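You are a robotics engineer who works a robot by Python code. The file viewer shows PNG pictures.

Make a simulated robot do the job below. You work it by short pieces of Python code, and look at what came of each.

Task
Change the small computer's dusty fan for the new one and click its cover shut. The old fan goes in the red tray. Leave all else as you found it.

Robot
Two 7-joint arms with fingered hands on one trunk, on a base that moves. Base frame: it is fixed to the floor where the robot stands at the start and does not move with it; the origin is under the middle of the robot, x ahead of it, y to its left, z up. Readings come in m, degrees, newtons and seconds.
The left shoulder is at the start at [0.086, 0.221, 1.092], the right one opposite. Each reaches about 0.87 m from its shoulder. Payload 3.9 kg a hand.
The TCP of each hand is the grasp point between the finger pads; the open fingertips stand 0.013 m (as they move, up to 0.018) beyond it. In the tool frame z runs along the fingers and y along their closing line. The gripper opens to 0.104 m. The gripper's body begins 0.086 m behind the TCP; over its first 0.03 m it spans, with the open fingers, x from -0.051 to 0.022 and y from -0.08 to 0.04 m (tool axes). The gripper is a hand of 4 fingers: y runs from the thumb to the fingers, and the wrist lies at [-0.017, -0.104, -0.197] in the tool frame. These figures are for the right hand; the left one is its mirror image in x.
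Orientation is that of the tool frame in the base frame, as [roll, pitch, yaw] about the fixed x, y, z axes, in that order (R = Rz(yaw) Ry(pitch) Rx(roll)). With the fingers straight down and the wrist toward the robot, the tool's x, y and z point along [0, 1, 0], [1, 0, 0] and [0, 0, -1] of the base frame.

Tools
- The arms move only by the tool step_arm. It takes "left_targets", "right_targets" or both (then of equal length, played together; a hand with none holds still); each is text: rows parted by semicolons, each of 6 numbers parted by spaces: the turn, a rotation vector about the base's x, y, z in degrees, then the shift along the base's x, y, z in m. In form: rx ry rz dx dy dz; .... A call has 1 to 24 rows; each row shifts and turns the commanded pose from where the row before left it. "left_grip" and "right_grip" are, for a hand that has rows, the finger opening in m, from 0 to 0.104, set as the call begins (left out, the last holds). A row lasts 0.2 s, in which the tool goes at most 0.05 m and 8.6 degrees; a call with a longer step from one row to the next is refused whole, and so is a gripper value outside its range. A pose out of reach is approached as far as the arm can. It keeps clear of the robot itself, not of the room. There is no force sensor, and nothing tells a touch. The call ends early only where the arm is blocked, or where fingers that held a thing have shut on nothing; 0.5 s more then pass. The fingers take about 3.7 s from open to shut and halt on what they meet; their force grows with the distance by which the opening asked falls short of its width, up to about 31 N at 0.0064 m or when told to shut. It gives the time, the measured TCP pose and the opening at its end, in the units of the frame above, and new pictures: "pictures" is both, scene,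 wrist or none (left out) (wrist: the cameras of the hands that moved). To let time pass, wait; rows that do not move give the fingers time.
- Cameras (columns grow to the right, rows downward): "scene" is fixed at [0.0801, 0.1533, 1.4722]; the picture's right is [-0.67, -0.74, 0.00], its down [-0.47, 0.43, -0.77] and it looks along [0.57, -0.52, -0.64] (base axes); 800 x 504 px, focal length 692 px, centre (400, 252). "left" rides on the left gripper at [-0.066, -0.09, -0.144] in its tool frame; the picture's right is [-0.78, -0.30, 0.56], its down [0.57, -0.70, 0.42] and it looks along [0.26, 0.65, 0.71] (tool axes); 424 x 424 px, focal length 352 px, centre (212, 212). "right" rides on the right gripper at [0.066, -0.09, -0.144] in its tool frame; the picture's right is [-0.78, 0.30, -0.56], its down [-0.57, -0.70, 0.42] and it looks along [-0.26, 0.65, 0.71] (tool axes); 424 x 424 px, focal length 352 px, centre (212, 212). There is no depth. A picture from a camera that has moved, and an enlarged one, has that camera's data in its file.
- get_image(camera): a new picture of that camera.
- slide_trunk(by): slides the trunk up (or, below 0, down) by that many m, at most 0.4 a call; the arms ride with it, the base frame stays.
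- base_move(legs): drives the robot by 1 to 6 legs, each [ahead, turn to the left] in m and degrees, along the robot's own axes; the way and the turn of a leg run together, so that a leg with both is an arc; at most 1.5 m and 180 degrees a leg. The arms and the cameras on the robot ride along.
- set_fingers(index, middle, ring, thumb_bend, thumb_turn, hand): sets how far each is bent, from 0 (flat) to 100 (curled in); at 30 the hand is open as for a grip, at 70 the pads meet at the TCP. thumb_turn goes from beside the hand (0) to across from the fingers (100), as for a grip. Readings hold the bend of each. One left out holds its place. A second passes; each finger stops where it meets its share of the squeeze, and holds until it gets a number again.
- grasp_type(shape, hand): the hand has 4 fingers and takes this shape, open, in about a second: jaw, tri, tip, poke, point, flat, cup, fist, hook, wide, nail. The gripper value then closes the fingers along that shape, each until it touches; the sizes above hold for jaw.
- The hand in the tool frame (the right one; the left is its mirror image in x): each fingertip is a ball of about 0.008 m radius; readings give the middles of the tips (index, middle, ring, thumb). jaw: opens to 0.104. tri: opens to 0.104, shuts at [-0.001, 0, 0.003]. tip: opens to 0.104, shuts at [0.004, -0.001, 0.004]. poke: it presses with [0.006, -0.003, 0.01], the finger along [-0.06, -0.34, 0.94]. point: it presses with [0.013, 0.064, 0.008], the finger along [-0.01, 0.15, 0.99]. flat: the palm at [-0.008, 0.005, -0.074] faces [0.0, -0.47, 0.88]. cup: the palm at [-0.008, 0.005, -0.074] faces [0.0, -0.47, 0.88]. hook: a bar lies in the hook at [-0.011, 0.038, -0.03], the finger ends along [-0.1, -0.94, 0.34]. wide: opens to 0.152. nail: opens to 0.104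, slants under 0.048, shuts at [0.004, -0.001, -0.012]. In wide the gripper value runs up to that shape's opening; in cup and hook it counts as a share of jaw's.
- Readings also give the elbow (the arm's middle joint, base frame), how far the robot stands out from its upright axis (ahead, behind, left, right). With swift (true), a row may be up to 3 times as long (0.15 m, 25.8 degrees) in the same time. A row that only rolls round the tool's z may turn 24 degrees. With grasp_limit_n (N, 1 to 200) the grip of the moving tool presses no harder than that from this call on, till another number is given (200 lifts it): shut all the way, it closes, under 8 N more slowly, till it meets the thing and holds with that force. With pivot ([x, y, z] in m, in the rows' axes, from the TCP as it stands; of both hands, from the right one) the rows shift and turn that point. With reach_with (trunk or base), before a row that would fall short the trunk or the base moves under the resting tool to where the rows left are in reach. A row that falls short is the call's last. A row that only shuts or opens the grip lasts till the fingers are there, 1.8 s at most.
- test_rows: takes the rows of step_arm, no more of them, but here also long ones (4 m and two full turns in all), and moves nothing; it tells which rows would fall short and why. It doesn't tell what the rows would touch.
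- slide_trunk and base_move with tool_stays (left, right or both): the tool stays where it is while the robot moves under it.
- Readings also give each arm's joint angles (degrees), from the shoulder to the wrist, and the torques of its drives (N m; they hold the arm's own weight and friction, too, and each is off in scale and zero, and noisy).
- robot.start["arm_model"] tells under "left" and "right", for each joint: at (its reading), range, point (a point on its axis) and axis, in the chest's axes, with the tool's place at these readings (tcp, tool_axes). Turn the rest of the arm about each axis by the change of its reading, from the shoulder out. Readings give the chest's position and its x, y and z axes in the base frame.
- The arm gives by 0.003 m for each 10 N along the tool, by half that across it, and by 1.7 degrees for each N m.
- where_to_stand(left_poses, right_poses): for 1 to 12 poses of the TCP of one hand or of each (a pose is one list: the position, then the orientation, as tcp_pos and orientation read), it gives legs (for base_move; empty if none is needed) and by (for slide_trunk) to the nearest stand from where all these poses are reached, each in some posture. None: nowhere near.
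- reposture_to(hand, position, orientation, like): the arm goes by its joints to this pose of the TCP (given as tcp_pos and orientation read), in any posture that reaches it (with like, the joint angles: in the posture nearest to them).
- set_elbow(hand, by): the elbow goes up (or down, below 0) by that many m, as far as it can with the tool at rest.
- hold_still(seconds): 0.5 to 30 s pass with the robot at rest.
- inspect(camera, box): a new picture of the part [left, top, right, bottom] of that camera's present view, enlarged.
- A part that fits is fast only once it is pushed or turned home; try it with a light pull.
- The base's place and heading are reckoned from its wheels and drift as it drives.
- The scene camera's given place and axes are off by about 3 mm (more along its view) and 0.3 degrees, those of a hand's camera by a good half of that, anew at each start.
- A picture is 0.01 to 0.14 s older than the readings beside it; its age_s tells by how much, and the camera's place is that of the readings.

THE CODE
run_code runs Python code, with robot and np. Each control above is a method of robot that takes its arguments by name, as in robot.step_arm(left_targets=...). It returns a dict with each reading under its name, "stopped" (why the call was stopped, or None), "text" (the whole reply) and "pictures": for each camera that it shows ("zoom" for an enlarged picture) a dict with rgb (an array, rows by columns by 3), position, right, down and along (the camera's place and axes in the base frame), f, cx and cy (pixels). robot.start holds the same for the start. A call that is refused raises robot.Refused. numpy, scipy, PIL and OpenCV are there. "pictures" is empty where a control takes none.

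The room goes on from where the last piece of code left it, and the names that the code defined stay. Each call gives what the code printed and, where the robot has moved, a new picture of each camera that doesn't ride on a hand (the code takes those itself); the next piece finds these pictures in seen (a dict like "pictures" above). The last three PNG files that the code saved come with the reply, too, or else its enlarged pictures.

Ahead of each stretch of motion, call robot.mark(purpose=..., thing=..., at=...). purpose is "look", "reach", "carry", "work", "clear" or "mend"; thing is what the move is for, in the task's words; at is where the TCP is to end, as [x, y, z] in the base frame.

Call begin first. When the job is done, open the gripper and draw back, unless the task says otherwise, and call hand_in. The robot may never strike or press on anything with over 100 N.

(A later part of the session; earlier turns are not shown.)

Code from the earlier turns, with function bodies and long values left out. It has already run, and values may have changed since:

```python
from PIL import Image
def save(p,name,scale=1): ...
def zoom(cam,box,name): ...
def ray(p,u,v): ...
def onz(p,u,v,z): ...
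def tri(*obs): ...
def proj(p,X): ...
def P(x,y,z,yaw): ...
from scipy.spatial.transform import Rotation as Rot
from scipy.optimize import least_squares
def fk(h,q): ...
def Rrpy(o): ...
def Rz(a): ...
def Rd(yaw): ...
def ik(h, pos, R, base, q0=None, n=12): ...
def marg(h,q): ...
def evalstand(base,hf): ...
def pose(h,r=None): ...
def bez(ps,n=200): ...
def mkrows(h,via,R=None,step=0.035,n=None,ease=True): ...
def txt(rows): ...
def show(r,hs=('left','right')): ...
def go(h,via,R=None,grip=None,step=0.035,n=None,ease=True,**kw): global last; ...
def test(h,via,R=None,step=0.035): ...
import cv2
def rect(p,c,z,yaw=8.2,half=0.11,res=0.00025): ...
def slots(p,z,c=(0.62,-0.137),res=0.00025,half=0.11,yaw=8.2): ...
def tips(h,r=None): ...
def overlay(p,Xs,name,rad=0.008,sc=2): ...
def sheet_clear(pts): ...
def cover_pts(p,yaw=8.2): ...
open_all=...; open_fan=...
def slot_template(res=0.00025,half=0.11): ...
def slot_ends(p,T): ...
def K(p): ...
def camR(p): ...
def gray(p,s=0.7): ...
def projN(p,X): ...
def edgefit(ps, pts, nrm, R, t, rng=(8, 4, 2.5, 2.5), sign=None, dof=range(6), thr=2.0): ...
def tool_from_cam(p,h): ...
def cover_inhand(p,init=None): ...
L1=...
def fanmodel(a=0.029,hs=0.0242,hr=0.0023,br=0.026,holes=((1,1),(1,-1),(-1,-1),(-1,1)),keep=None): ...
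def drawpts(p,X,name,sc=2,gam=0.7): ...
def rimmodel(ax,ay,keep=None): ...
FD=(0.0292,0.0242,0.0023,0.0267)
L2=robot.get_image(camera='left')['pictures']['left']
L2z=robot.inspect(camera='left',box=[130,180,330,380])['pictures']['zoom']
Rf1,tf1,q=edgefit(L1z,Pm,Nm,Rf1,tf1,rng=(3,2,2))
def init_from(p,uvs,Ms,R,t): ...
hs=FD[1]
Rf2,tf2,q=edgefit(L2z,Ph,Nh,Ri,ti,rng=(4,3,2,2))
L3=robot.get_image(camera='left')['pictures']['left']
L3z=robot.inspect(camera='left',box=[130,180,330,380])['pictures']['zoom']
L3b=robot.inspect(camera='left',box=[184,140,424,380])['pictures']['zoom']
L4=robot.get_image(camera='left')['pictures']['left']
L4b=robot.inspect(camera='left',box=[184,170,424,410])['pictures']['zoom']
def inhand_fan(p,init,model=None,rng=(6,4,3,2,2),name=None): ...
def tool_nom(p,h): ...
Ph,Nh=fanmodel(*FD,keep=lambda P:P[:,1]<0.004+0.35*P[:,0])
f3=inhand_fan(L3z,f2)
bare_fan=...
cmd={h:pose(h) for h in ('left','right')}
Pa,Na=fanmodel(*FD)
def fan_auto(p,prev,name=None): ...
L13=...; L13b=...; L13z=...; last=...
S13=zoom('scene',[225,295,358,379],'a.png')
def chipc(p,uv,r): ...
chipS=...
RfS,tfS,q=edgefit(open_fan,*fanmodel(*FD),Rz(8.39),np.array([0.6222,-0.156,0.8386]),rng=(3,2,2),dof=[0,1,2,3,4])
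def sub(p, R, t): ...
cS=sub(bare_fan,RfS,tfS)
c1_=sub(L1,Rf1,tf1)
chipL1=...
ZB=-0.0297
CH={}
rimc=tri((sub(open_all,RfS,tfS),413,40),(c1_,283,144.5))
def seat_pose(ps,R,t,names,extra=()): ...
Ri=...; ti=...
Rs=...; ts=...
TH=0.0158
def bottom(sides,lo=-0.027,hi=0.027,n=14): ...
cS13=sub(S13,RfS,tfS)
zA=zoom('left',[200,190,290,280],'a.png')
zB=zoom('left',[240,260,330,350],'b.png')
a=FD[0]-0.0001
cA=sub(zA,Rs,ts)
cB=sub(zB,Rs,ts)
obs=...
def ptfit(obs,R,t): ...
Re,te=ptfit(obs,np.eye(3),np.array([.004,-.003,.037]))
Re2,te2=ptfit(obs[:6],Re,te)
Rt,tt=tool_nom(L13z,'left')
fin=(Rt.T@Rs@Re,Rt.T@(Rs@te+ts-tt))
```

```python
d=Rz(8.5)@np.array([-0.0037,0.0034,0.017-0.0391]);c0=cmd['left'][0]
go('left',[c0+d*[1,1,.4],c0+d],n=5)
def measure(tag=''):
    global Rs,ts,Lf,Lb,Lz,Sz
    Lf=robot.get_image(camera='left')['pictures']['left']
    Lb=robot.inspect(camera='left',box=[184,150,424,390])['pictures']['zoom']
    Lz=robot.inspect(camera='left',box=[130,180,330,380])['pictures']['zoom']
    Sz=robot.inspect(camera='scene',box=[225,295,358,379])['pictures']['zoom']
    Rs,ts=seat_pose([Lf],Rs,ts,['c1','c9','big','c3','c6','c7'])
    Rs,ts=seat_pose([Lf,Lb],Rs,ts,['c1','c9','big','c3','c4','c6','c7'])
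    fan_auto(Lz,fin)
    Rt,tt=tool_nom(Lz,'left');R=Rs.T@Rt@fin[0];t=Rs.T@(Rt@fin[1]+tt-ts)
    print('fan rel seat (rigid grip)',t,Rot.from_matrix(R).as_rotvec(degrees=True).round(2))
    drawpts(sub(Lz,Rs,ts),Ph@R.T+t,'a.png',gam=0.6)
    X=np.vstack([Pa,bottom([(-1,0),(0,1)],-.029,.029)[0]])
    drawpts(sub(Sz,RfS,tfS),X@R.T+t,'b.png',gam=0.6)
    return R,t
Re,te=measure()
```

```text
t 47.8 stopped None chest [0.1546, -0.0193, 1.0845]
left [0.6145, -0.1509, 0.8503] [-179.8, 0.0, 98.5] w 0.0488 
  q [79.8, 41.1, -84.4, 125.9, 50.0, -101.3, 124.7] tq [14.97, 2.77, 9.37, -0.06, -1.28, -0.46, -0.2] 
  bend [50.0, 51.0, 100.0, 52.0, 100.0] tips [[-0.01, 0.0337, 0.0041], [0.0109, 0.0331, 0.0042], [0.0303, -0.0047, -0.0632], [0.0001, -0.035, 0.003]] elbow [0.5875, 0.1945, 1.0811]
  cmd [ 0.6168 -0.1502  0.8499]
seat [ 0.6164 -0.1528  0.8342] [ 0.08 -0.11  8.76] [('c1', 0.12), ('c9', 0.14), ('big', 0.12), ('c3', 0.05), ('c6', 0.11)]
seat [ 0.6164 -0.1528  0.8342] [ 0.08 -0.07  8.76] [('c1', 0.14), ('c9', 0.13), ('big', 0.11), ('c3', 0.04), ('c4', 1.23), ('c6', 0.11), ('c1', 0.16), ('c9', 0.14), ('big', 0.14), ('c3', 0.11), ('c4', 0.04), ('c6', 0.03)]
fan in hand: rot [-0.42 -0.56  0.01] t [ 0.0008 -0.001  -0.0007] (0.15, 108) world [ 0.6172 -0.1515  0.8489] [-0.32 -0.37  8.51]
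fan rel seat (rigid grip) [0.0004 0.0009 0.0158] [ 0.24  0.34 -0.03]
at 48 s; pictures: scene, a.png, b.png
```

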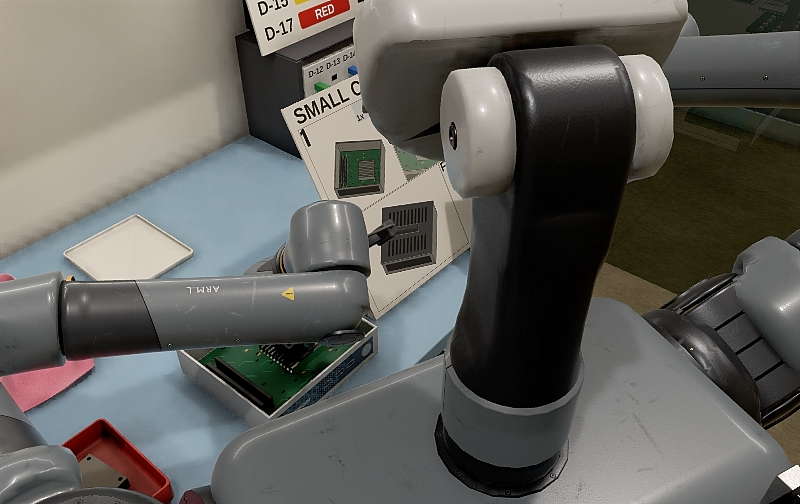

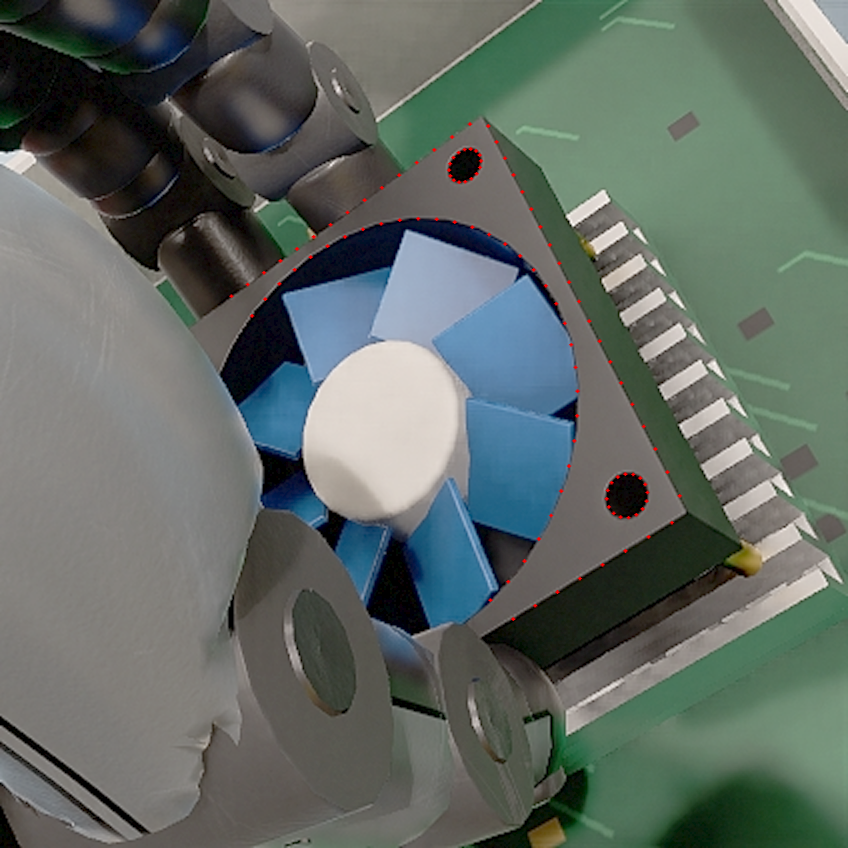

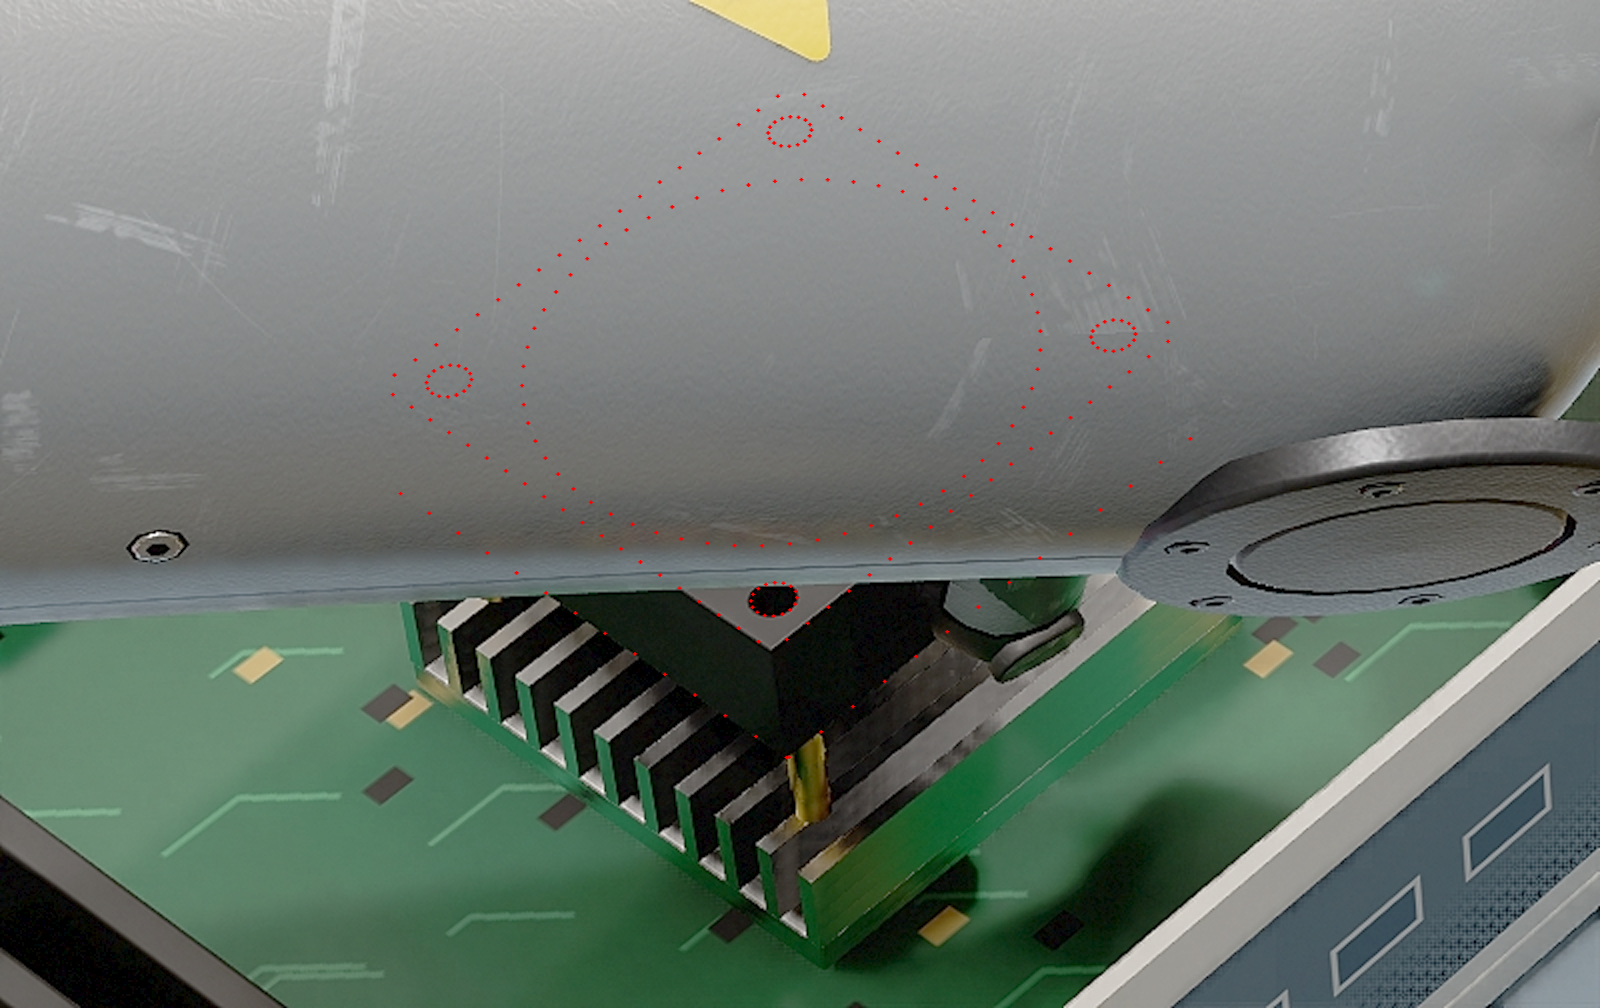

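```python
robot.mark(purpose='work',thing="the new fan",at=[0.615,-0.152,0.833])
d=Rz(8.5)@np.array([-0.0004,-0.0008,-0.0148]);c0=cmd['left'][0]
go('left',[c0+d*[1,1,0],c0+d*[1,1,.1],c0+d],n=8)
Re,te=measure()
```

```text
t 49.9 stopped None chest [0.1546, -0.0192, 1.0845]
left [0.6161, -0.1522, 0.8364] [-179.8, 0.0, 98.5] w 0.0487 
  q [78.7, 40.2, -85.8, 124.9, 48.1, -100.5, 125.1] tq [14.47, 3.5, 8.93, 0.75, -1.37, -0.41, -0.1] 
  bend [50.0, 51.0, 100.0, 52.0, 100.0] tips [[-0.01, 0.0337, 0.0041], [0.0109, 0.0331, 0.0042], [0.0303, -0.0047, -0.0632], [0.0001, -0.035, 0.003]] elbow [0.5857, 0.1872, 1.0769]
  cmd [ 0.6166 -0.151   0.8351]
seat [ 0.6164 -0.1532  0.833 ] [ 0.15 -0.07  8.61] [('c1', 0.15), ('c9', 0.03), ('big', 0.08), ('c3', 0.04), ('c6', 0.06), ('c7', 0.13)]
seat [ 0.6164 -0.1532  0.8329] [ 0.15 -0.07  8.62] [('c1', 0.1), ('c9', 0.08), ('big', 0.13), ('c3', 0.1), ('c4', 0.31), ('c6', 0.09), ('c7', 0.15), ('c1', 0.17), ('c9', 0.06), ('big', 0.13), ('c3', 0.07), ('c4', 0.06), ('c6', 0.06)]
fan in hand: rot [-0.38 -0.57  0.03] t [ 0.0008 -0.0009 -0.0007] (0.14, 107) world [ 0.6172 -0.1531  0.8332] [-0.25 -0.36  8.43]
fan rel seat (rigid grip) [ 0.0002 -0.0004  0.0014] [0.21 0.36 0.01]
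at 50 s; pictures: scene, a.png, b.png
```

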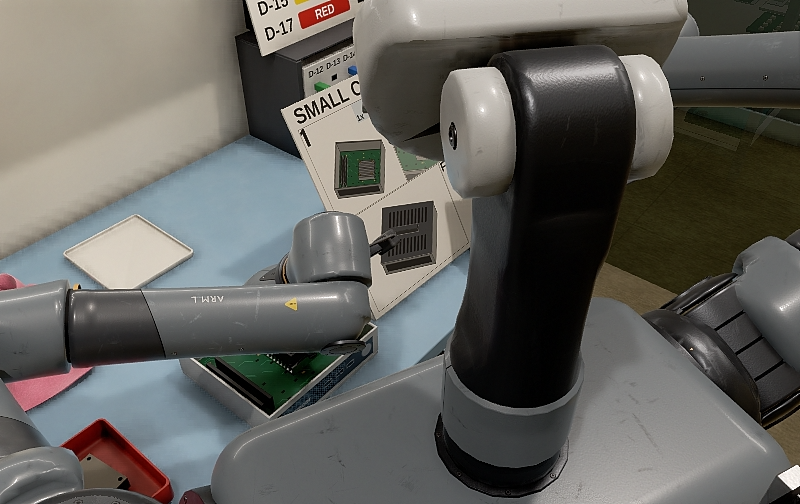

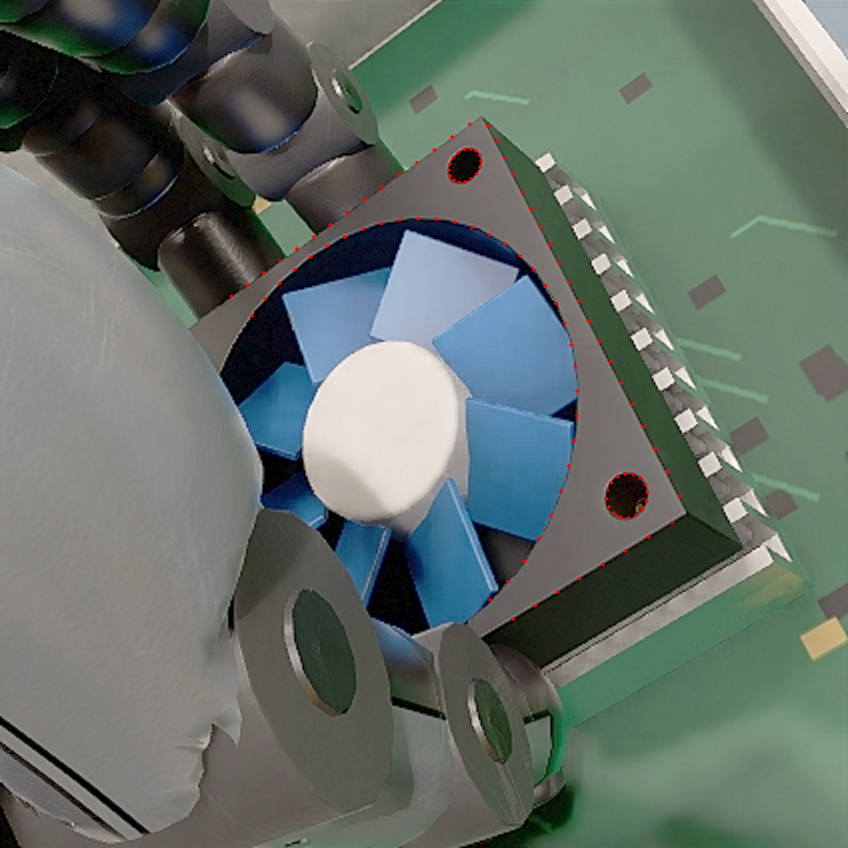

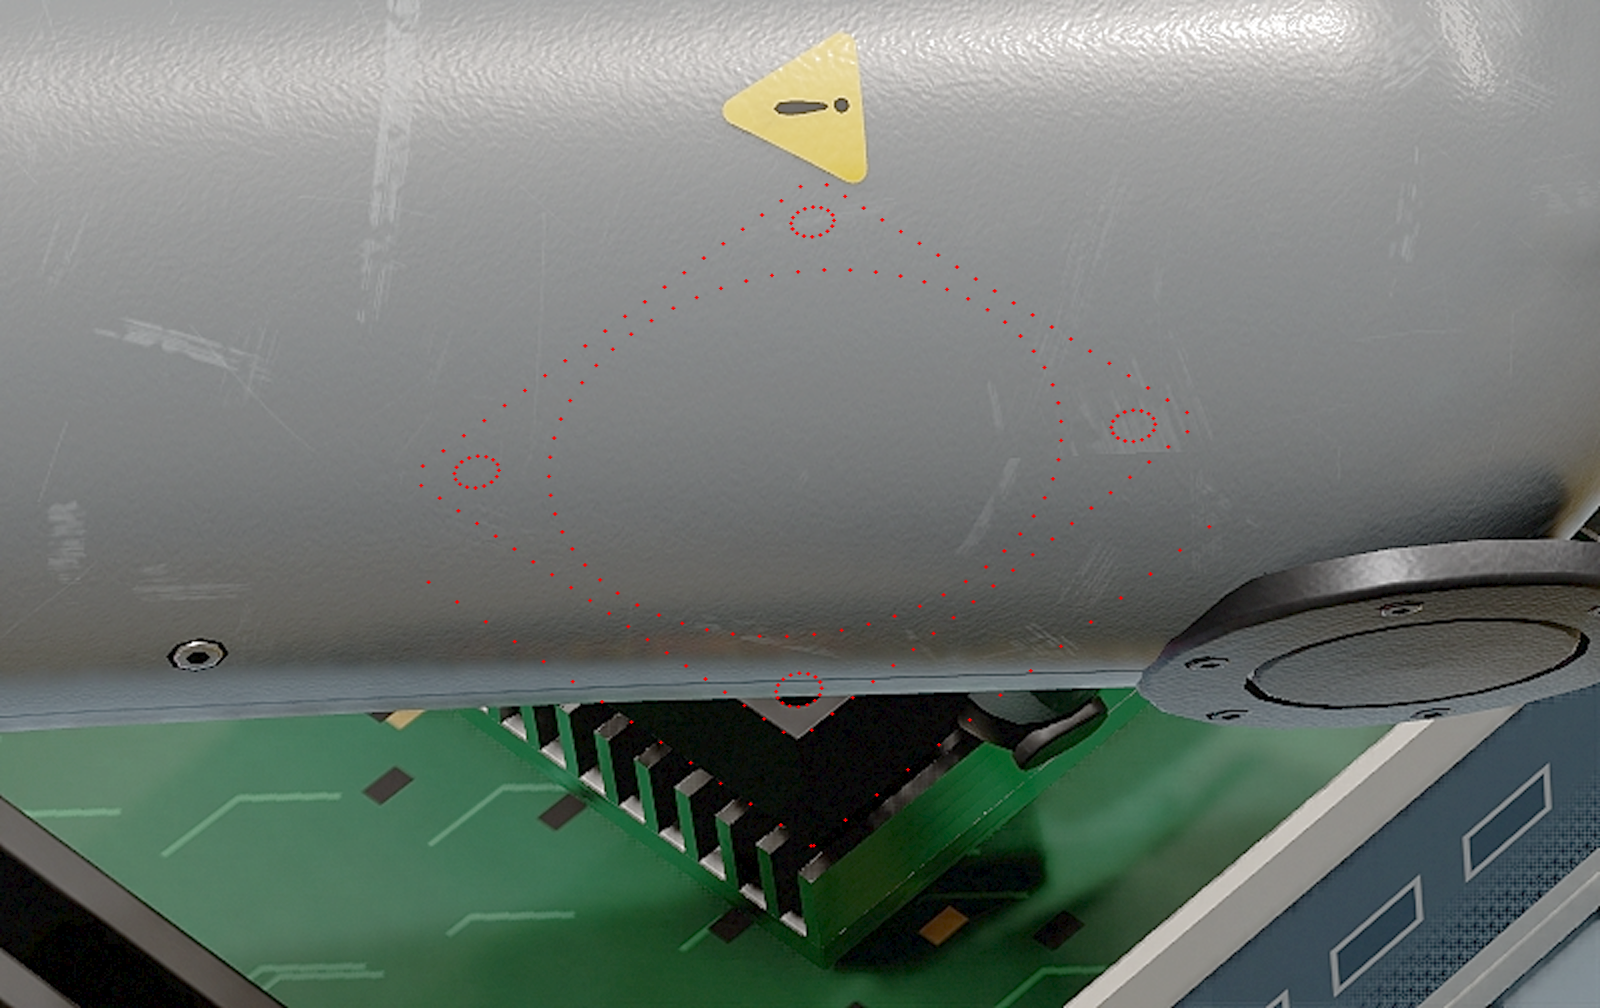

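```python
seat_cmd=cmd['left'][0]+[0,0,-0.0014]
go('left',[seat_cmd+[0,0.0002,-0.005]],n=4)
Re,te=measure();print(tool_nom(Lz,'left')[1]-ts)
```

```text
t 51.0 stopped None chest [0.1536, -0.0199, 1.0846]
left [0.615, -0.1524, 0.8343] [179.9, 0.1, 98.5] w 0.0487 
  q [78.4, 40.0, -86.2, 124.6, 47.3, -100.4, 125.3] tq [11.62, 1.8, 6.5, -0.39, -0.19, 0.4, -0.24] 
  bend [51.0, 51.0, 100.0, 52.0, 100.0] tips [[-0.01, 0.0337, 0.0041], [0.0109, 0.0331, 0.0042], [0.0303, -0.0047, -0.0632], [0.0007, -0.0356, 0.003]] elbow [0.588, 0.1904, 1.0734]
  cmd [ 0.6166 -0.1508  0.8287]
seat [ 0.6151 -0.152   0.834 ] [ 0.09 -0.05  8.79] [('c1', 0.12), ('c9', 0.16), ('big', 0.09), ('c3', 0.1), ('c6', 0.06), ('c7', 0.07)]
seat [ 0.6151 -0.152   0.8339] [ 0.09 -0.04  8.79] [('c1', 0.06), ('c9', 0.2), ('big', 0.13), ('c3', 0.09), ('c4', 0.53), ('c6', 0.03), ('c7', 0.08), ('c1', 0.15), ('c9', 0.09), ('big', 0.18), ('c3', 0.05), ('c4', 0.04), ('c6', 0.05)]
fan in hand: rot [-0.35 -0.37  0.02] t [ 0.0004 -0.0009  0.0002] (0.15, 107) world [ 0.6155 -0.152   0.8329] [-0.45 -0.6   8.57]
fan rel seat (rigid grip) [ 0.0001 -0.0005 -0.0007] [ 0.02 -0.09 -0.01]
[-0.0002  0.0008 -0.0013]
at 51 s; pictures: scene, a.png, b.png
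```

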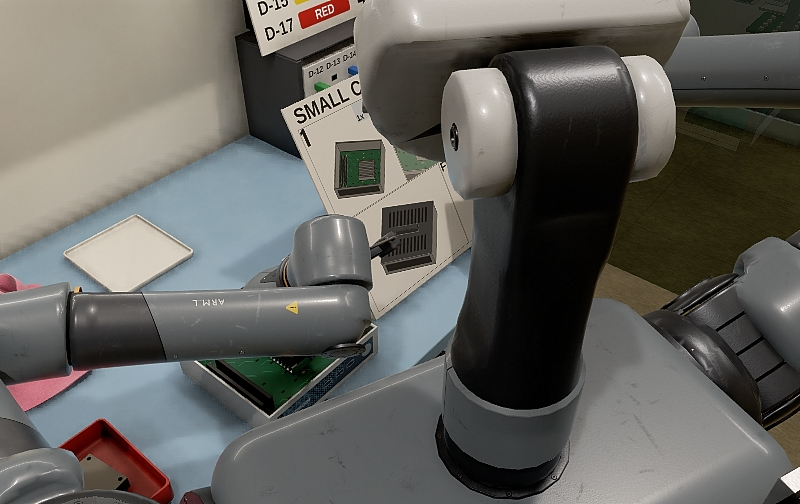

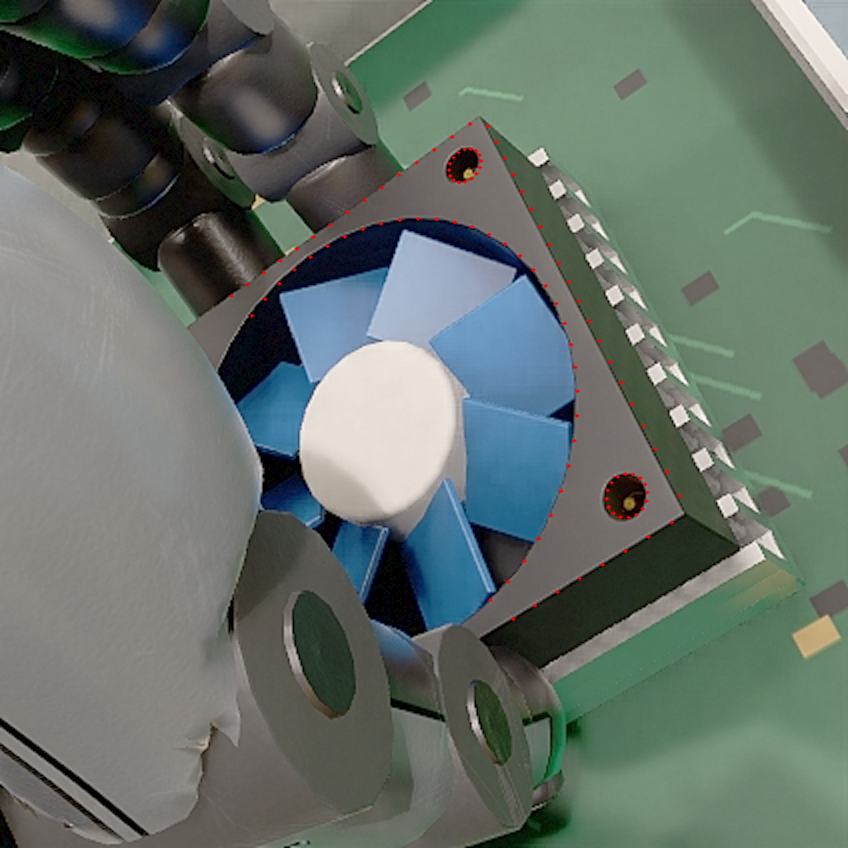

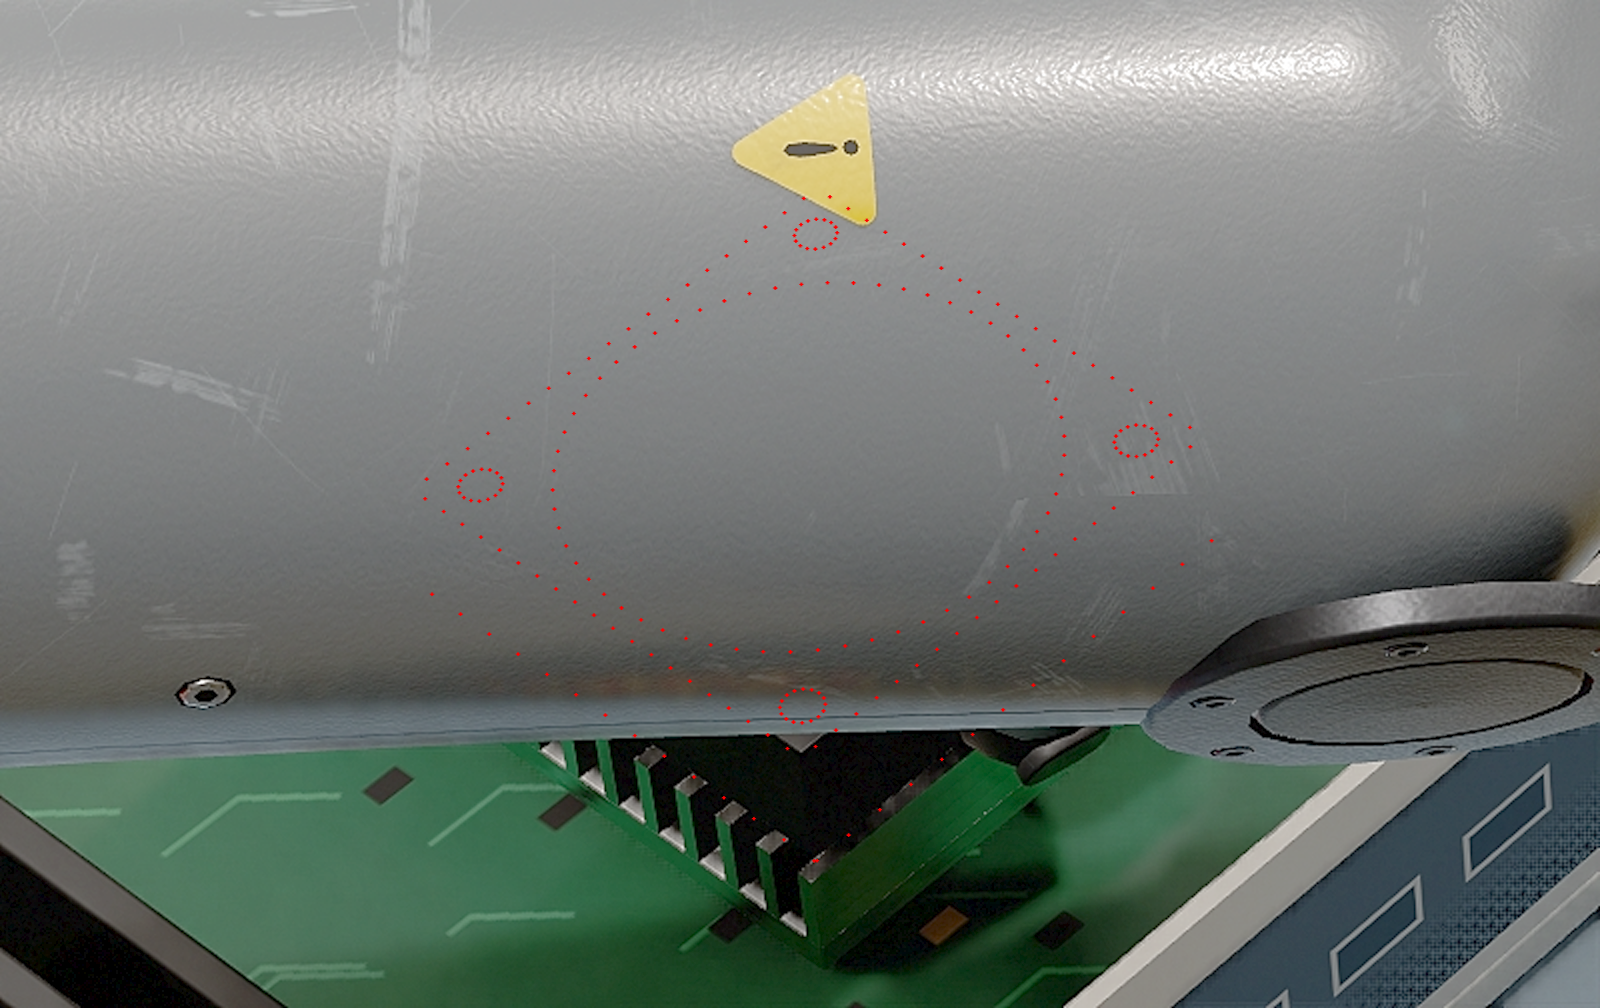

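```python
def jac(h,q):
    p0,R0_,_=fk(h,q);J=[]
    for i in range(7):
        dq=np.array(q,float);dq[i]+=0.01;J.append((fk(h,dq)[0]-p0)/np.radians(0.01))
    return np.array(J)
def force(h,r,tq0):
    J=jac(h,r[h+'_joint angles']);d=np.array(r[h+'_joint torques'])-tq0;w=np.array([1,1,1,1,3,3,3.])
    F=np.linalg.lstsq(J*w[:,None],d*w,rcond=None)[0];return F,(J[:,2]*w)@(d*w)/((J[:,2]*w)@(J[:,2]*w))
tqL0=np.mean([[14.47,3.5,8.93,0.75,-1.37,-0.41,-0.1],[14.97,2.77,9.37,-0.06,-1.28,-0.46,-0.2]],0)
print(force('left',last,tqL0))
pressLz,pressSz=Lz,Sz
# did the old fan move in its seat when gripped?
for p in (L2z,L3z):
    R_,t_=seat_pose([p],Rf2,tf2,['c1','c9','c2']);Rt,tt=tool_nom(p,'left');fi=inhand_fan(p,f3);print(R_.T@(Rt@fi[1]+tt-t_))
Image.fromarray(np.hstack([L2z['rgb'][40:330,200:424],L3z['rgb'][40:330,200:424],Lz['rgb'][40:330,200:424]])).resize((1680,725),Image.BICUBIC).save('a.png')
```

```text
(array([ 1.133 , -2.0022, -9.361 ]), np.float64(-8.191635013363165))
seat [ 0.6207 -0.1544  0.8324] [ 0.09 -0.2   8.68] [('c1', 0.17), ('c9', 0.1), ('c2', 0.1)]
fan in hand: rot [-0.24  0.22  0.62] t [-0.0019 -0.0017  0.0033] (0.14, 107) world [ 0.6199 -0.1547  0.8339] [0.05 0.45 8.8 ]
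[-0.0008 -0.0002  0.0014]
seat [ 0.6206 -0.1543  0.8325] [ 0.1  -0.2   8.65] [('c1', 0.16), ('c9', 0.09), ('c2', 0.1)]
fan in hand: rot [0.52 0.27 0.5 ] t [-0.0025 -0.0012  0.0038] (0.16, 108) world [ 0.6195 -0.1545  0.8343] [0.8  0.45 8.77]
[-0.0011 -0.      0.0018]
at 51 s; pictures: a.png
```

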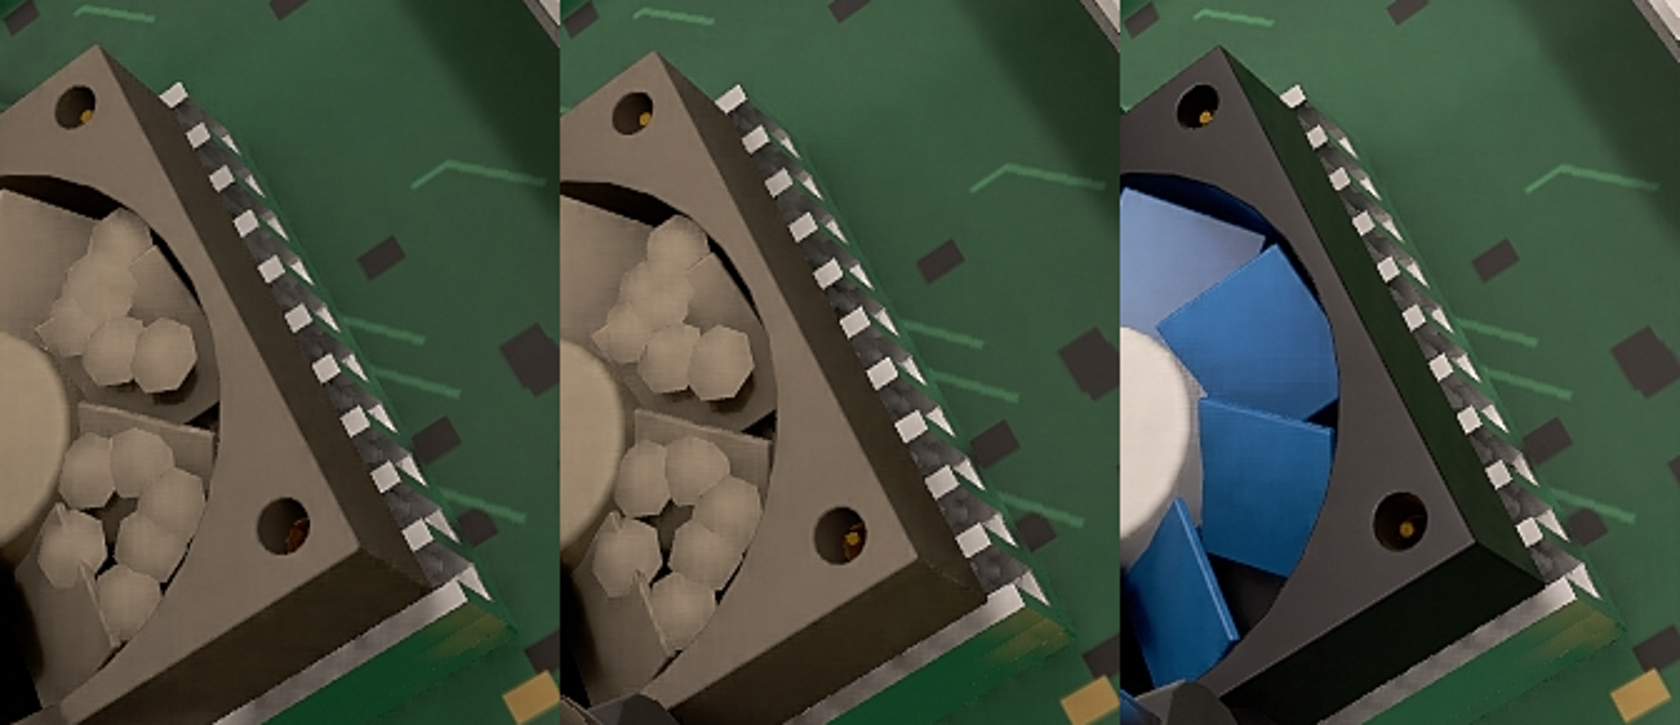

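```python
go('left',[seat_cmd+[0,0.0002,-0.009]],n=3);print('press',force('left',last,tqL0))
Re,te=measure();h_press=tool_nom(Lz,'left')[1]-ts;pressLz,pressSz=Lz,Sz
go('left',[seat_cmd+[0,0.0002,0.0015]],n=5);print('pull',force('left',last,tqL0))
Re,te=measure();print('hand rel seat',h_press,tool_nom(Lz,'left')[1]-ts)
Image.fromarray(np.hstack([L2z['rgb'][40:330,200:424],pressLz['rgb'][40:330,200:424],Lz['rgb'][40:330,200:424]])).resize((1680,725),Image.BICUBIC).save('c.png')
```

```text
t 51.8 stopped None chest [0.1532, -0.02, 1.0846]
left [0.6154, -0.1532, 0.8337] [179.8, 0.3, 98.5] w 0.0487 
  q [78.2, 40.2, -86.3, 124.7, 46.8, -100.2, 125.4] tq [8.66, 1.89, 2.97, -0.86, 0.88, 0.55, -0.29] 
  bend [51.0, 51.0, 100.0, 53.0, 100.0] tips [[-0.01, 0.0337, 0.0041], [0.011, 0.033, 0.0033], [0.0303, -0.0047, -0.0632], [0.0007, -0.0356, 0.003]] elbow [0.5882, 0.1909, 1.0743]
  cmd [ 0.6166 -0.1508  0.8247]
press (array([  1.8949,  -1.0176, -17.416 ]), np.float64(-15.884201594830731))
seat [ 0.6174 -0.1536  0.8345] [0.1  0.02 8.72] [('c1', 0.1), ('c9', 0.21), ('big', 0.1), ('c3', 0.11), ('c6', 0.17), ('c7', 0.16)]
seat [ 0.6175 -0.1535  0.8343] [0.1  0.06 8.71] [('c1', 0.05), ('c9', 0.21), ('big', 0.14), ('c3', 0.06), ('c4', 0.36), ('c6', 0.05), ('c7', 0.29), ('c1', 0.1), ('c9', 0.1), ('big', 0.14), ('c3', 0.01), ('c4', 0.07), ('c6', 0.09)]
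fan in hand: rot [-0.07 -0.32  0.1 ] t [ 0.0005 -0.001   0.0006] (0.15, 105) world [ 0.618  -0.1535  0.833 ] [-0.37 -0.65  8.47]
fan rel seat (rigid grip) [ 0.0003 -0.0004 -0.0014] [-0.21 -0.31 -0.1 ]
t 53.0 stopped None chest [0.155, -0.0203, 1.0857]
left [0.6165, -0.1524, 0.8345] [-179.8, -0.3, 98.5] w 0.0485 
  q [78.3, 40.4, -85.7, 124.9, 47.7, -100.6, 124.9] tq [15.4, 2.64, 9.73, 0.16, -1.25, -0.62, -0.18] 
  bend [51.0, 51.0, 100.0, 53.0, 100.0] tips [[-0.01, 0.0337, 0.0041], [0.0115, 0.0328, 0.004], [0.0303, -0.0047, -0.0632], [0.0001, -0.0358, 0.003]] elbow [0.5857, 0.1898, 1.0737]
  cmd [ 0.6166 -0.1508  0.8352]
pull (array([-1.1114,  0.4019,  1.6963]), np.float64(0.8318843503351141))
seat [ 0.6158 -0.1524  0.834 ] [ 0.22 -0.02  8.65] [('c1', 0.24), ('c9', 0.02), ('big', 0.09), ('c3', 0.08), ('c6', 0.15), ('c7', 0.3)]
seat [ 0.6157 -0.1523  0.834 ] [ 0.25 -0.01  8.74] [('c1', 0.08), ('c9', 0.09), ('big', 0.11), ('c3', 0.09), ('c4', 0.46), ('c6', 0.06), ('c7', 0.47), ('c1', 0.27), ('c9', 0.04), ('big', 0.16), ('c3', 0.06), ('c4', 0.08), ('c6', 0.08)]
fan in hand: rot [-0.5  -0.44  0.08] t [ 0.0004 -0.001  -0.0005] (0.16, 106) world [ 0.6167 -0.1514  0.833 ] [-0.37 -0.19  8.57]
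fan rel seat (rigid grip) [0.0009 0.0005 0.    ] [ 0.11  0.36 -0.01]
hand rel seat [-0.0001  0.0009 -0.0019] [ 0.0004  0.0019 -0.0005]
at 53 s; pictures: scene, a.png, b.png, c.png
```

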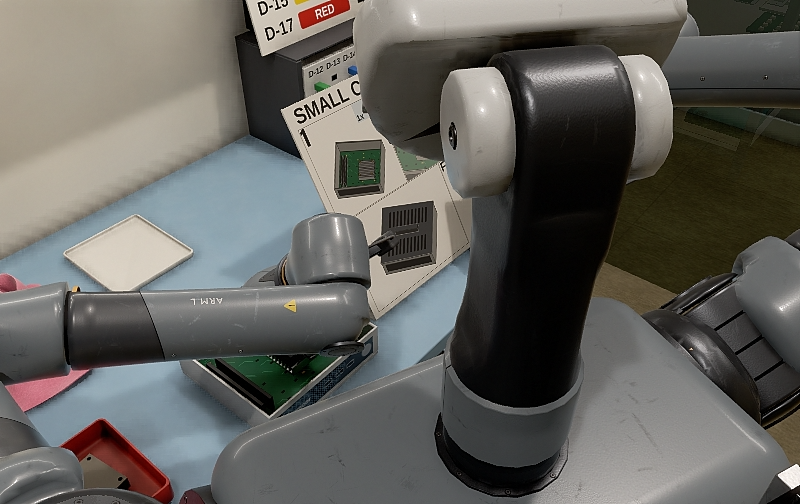

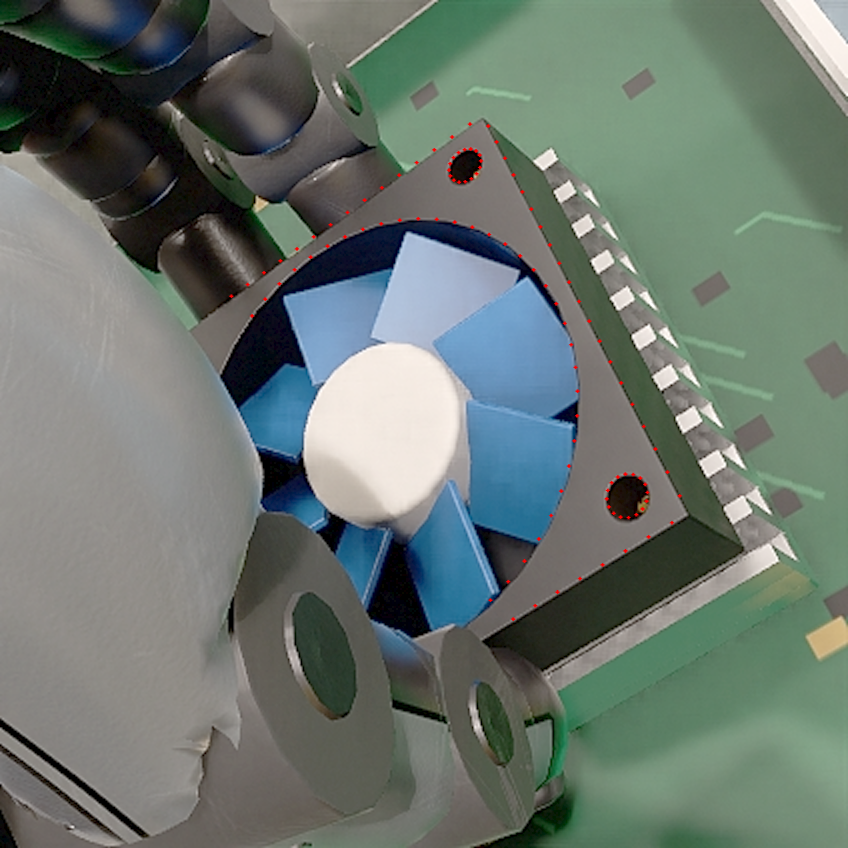

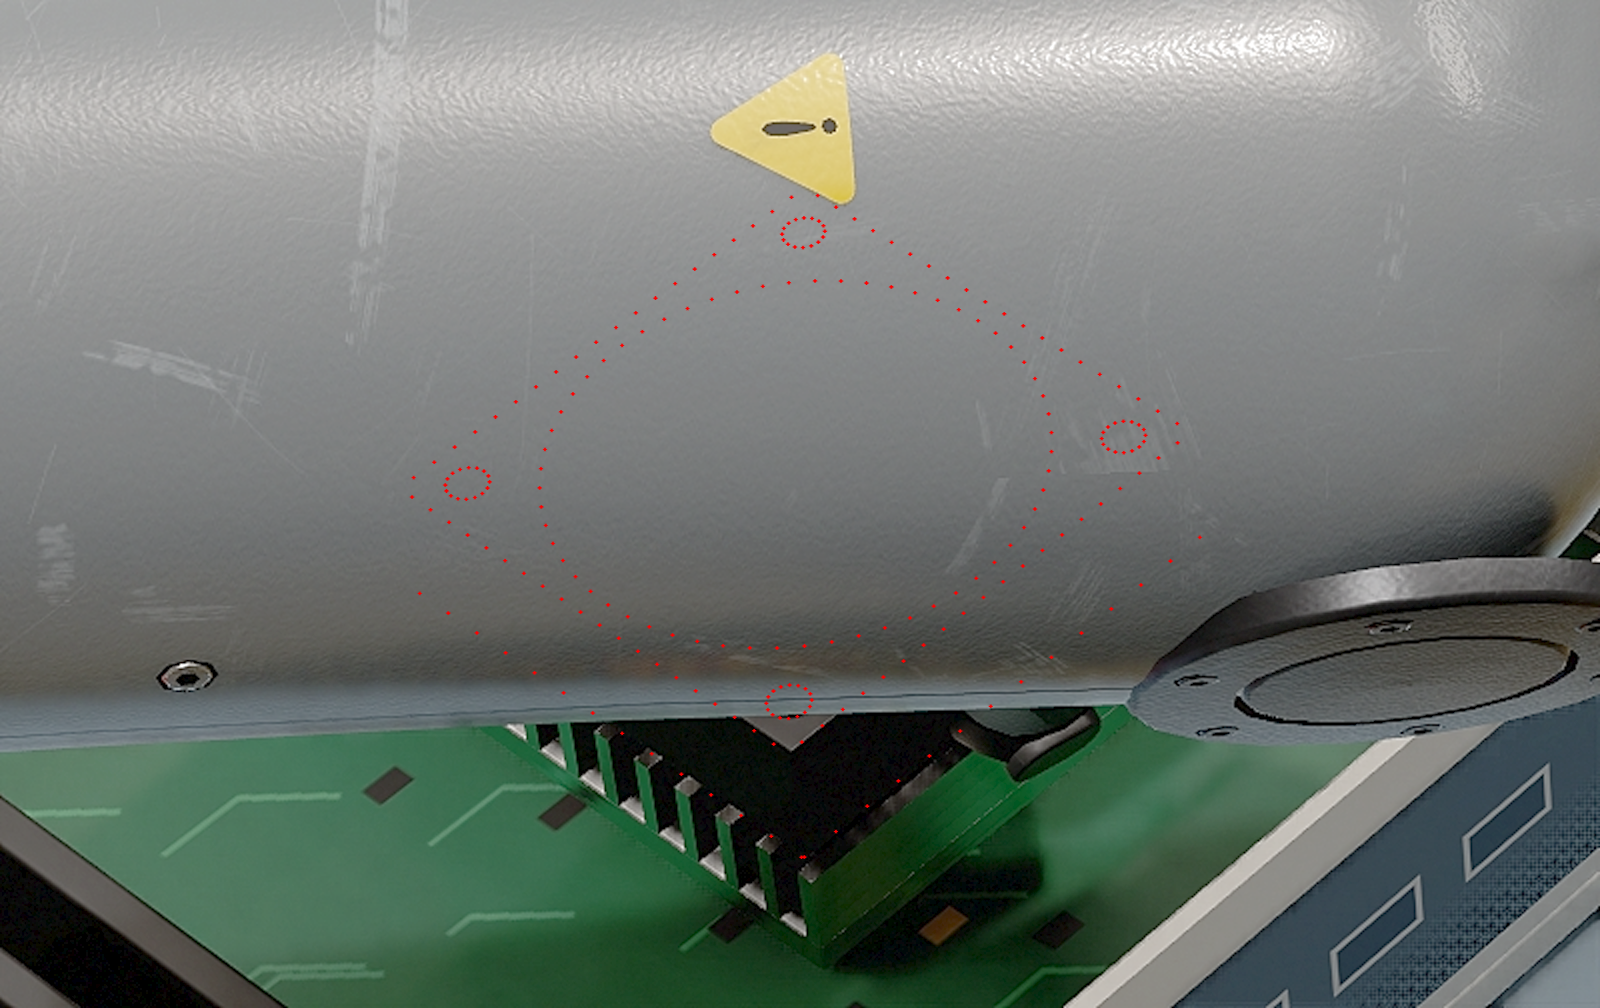

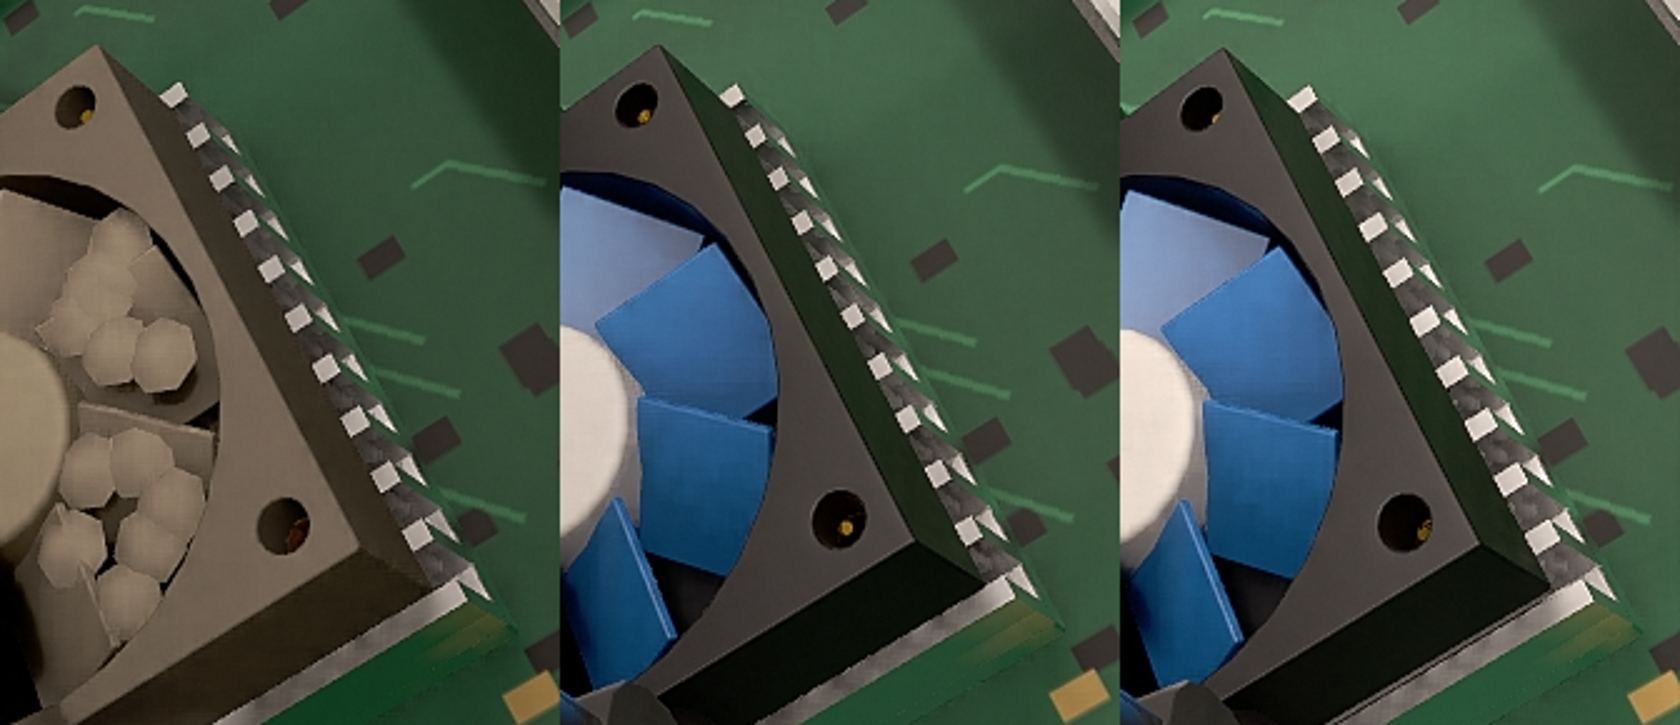

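```python
def handrel(ps,R,t,names=('c1','c9','big','c3','c4','c6')):
    R,t=seat_pose(ps[:1],R,t,['c1','c9','big','c3','c6']);R,t=seat_pose(ps,R,t,list(names));return R.T@(tool_nom(ps[0],'left')[1]-t)
h1=handrel([L1],Rf1,tf1);h2=handrel([L2],Rf1,np.array([0.6206,-0.1543,0.8325]));h3=handrel([L3,L3b],Rf1,np.array([0.6206,-0.1543,0.8325]));h4=handrel([L4,L4b],Rf1,np.array([0.619,-0.153,0.834]))
print('cmd dz -0.0528:',h2-h1,'\ncmd dz +0.045:',h4-h3)
print('now',handrel([Lf,Lb],Rs,ts))
print([robot.get_image(camera='left').get('left_joint torques') for _ in range(2)])
Image.fromarray(np.hstack([(255*(p['rgb'][340:460,340:460]/255.)**0.55).astype('u1') for p in (open_fan,pressSz,Sz)])).resize((1620,540),Image.BICUBIC).save('c.png')
```

```text
seat [ 0.6196 -0.1523  0.8328] [ 0.09 -0.12  8.72] [('c1', 0.04), ('c9', 0.04), ('big', 0.12), ('c3', 0.09), ('c6', 0.09)]
seat [ 0.6196 -0.1523  0.8328] [ 0.09 -0.12  8.66] [('c1', 0.07), ('c9', 0.02), ('big', 0.17), ('c3', 0.16), ('c4', 0.28), ('c6', 0.03)]
seat [ 0.6204 -0.1545  0.833 ] [ 0.09 -0.12  8.7 ] [('c1', 0.05), ('c9', 0.04), ('big', 0.09), ('c3', 0.04), ('c6', 0.04)]
seat [ 0.6204 -0.1545  0.833 ] [ 0.09 -0.12  8.67] [('c1', 0.07), ('c9', 0.04), ('big', 0.12), ('c3', 0.04), ('c4', 0.14), ('c6', 0.03)]
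seat [ 0.6205 -0.1544  0.8329] [ 0.09 -0.11  8.63] [('c1', 0.12), ('c9', 0.12), ('big', 0.11), ('c3', 0.08), ('c6', 0.1)]
seat [ 0.6204 -0.1544  0.8331] [ 0.09 -0.06  8.66] [('c1', 0.05), ('c9', 0.18), ('big', 0.14), ('c3', 0.08), ('c4', 0.43), ('c6', 0.07), ('c1', 0.24), ('c9', 0.15), ('big', 0.17), ('c3', 0.05), ('c4', 0.04), ('c6', 0.04)]
seat [ 0.62   -0.1532  0.8347] [ 0.09 -0.12  8.89] [('c1', 0.07), ('c9', 0.05), ('big', 0.06), ('c3', 0.04), ('c6', 0.07)]
seat [ 0.62   -0.1532  0.8347] [ 0.09 -0.1   8.86] [('c1', 0.07), ('c9', 0.08), ('big', 0.09), ('c3', 0.09), ('c4', 0.59), ('c6', 0.04), ('c1', 0.17), ('c9', 0.12), ('big', 0.13), ('c3', 0.05), ('c4', 0.02), ('c6', 0.08)]
cmd dz -0.0528: [ 0.004   0.0038 -0.0538] 
cmd dz +0.045: [-0.0007  0.0002  0.0451]
seat [ 0.6157 -0.1523  0.8337] [ 0.09 -0.1   8.76] [('c1', 0.08), ('c9', 0.07), ('big', 0.07), ('c3', 0.04), ('c6', 0.07)]
seat [ 0.6157 -0.1523  0.8338] [ 0.09 -0.04  8.76] [('c1', 0.05), ('c9', 0.12), ('big', 0.11), ('c3', 0.08), ('c4', 0.5), ('c6', 0.01), ('c1', 0.19), ('c9', 0.08), ('big', 0.17), ('c3', 0.06), ('c4', 0.04), ('c6', 0.06)]
now [ 0.0007  0.0017 -0.0003]
[None, None]
at 53 s; pictures: c.png
```

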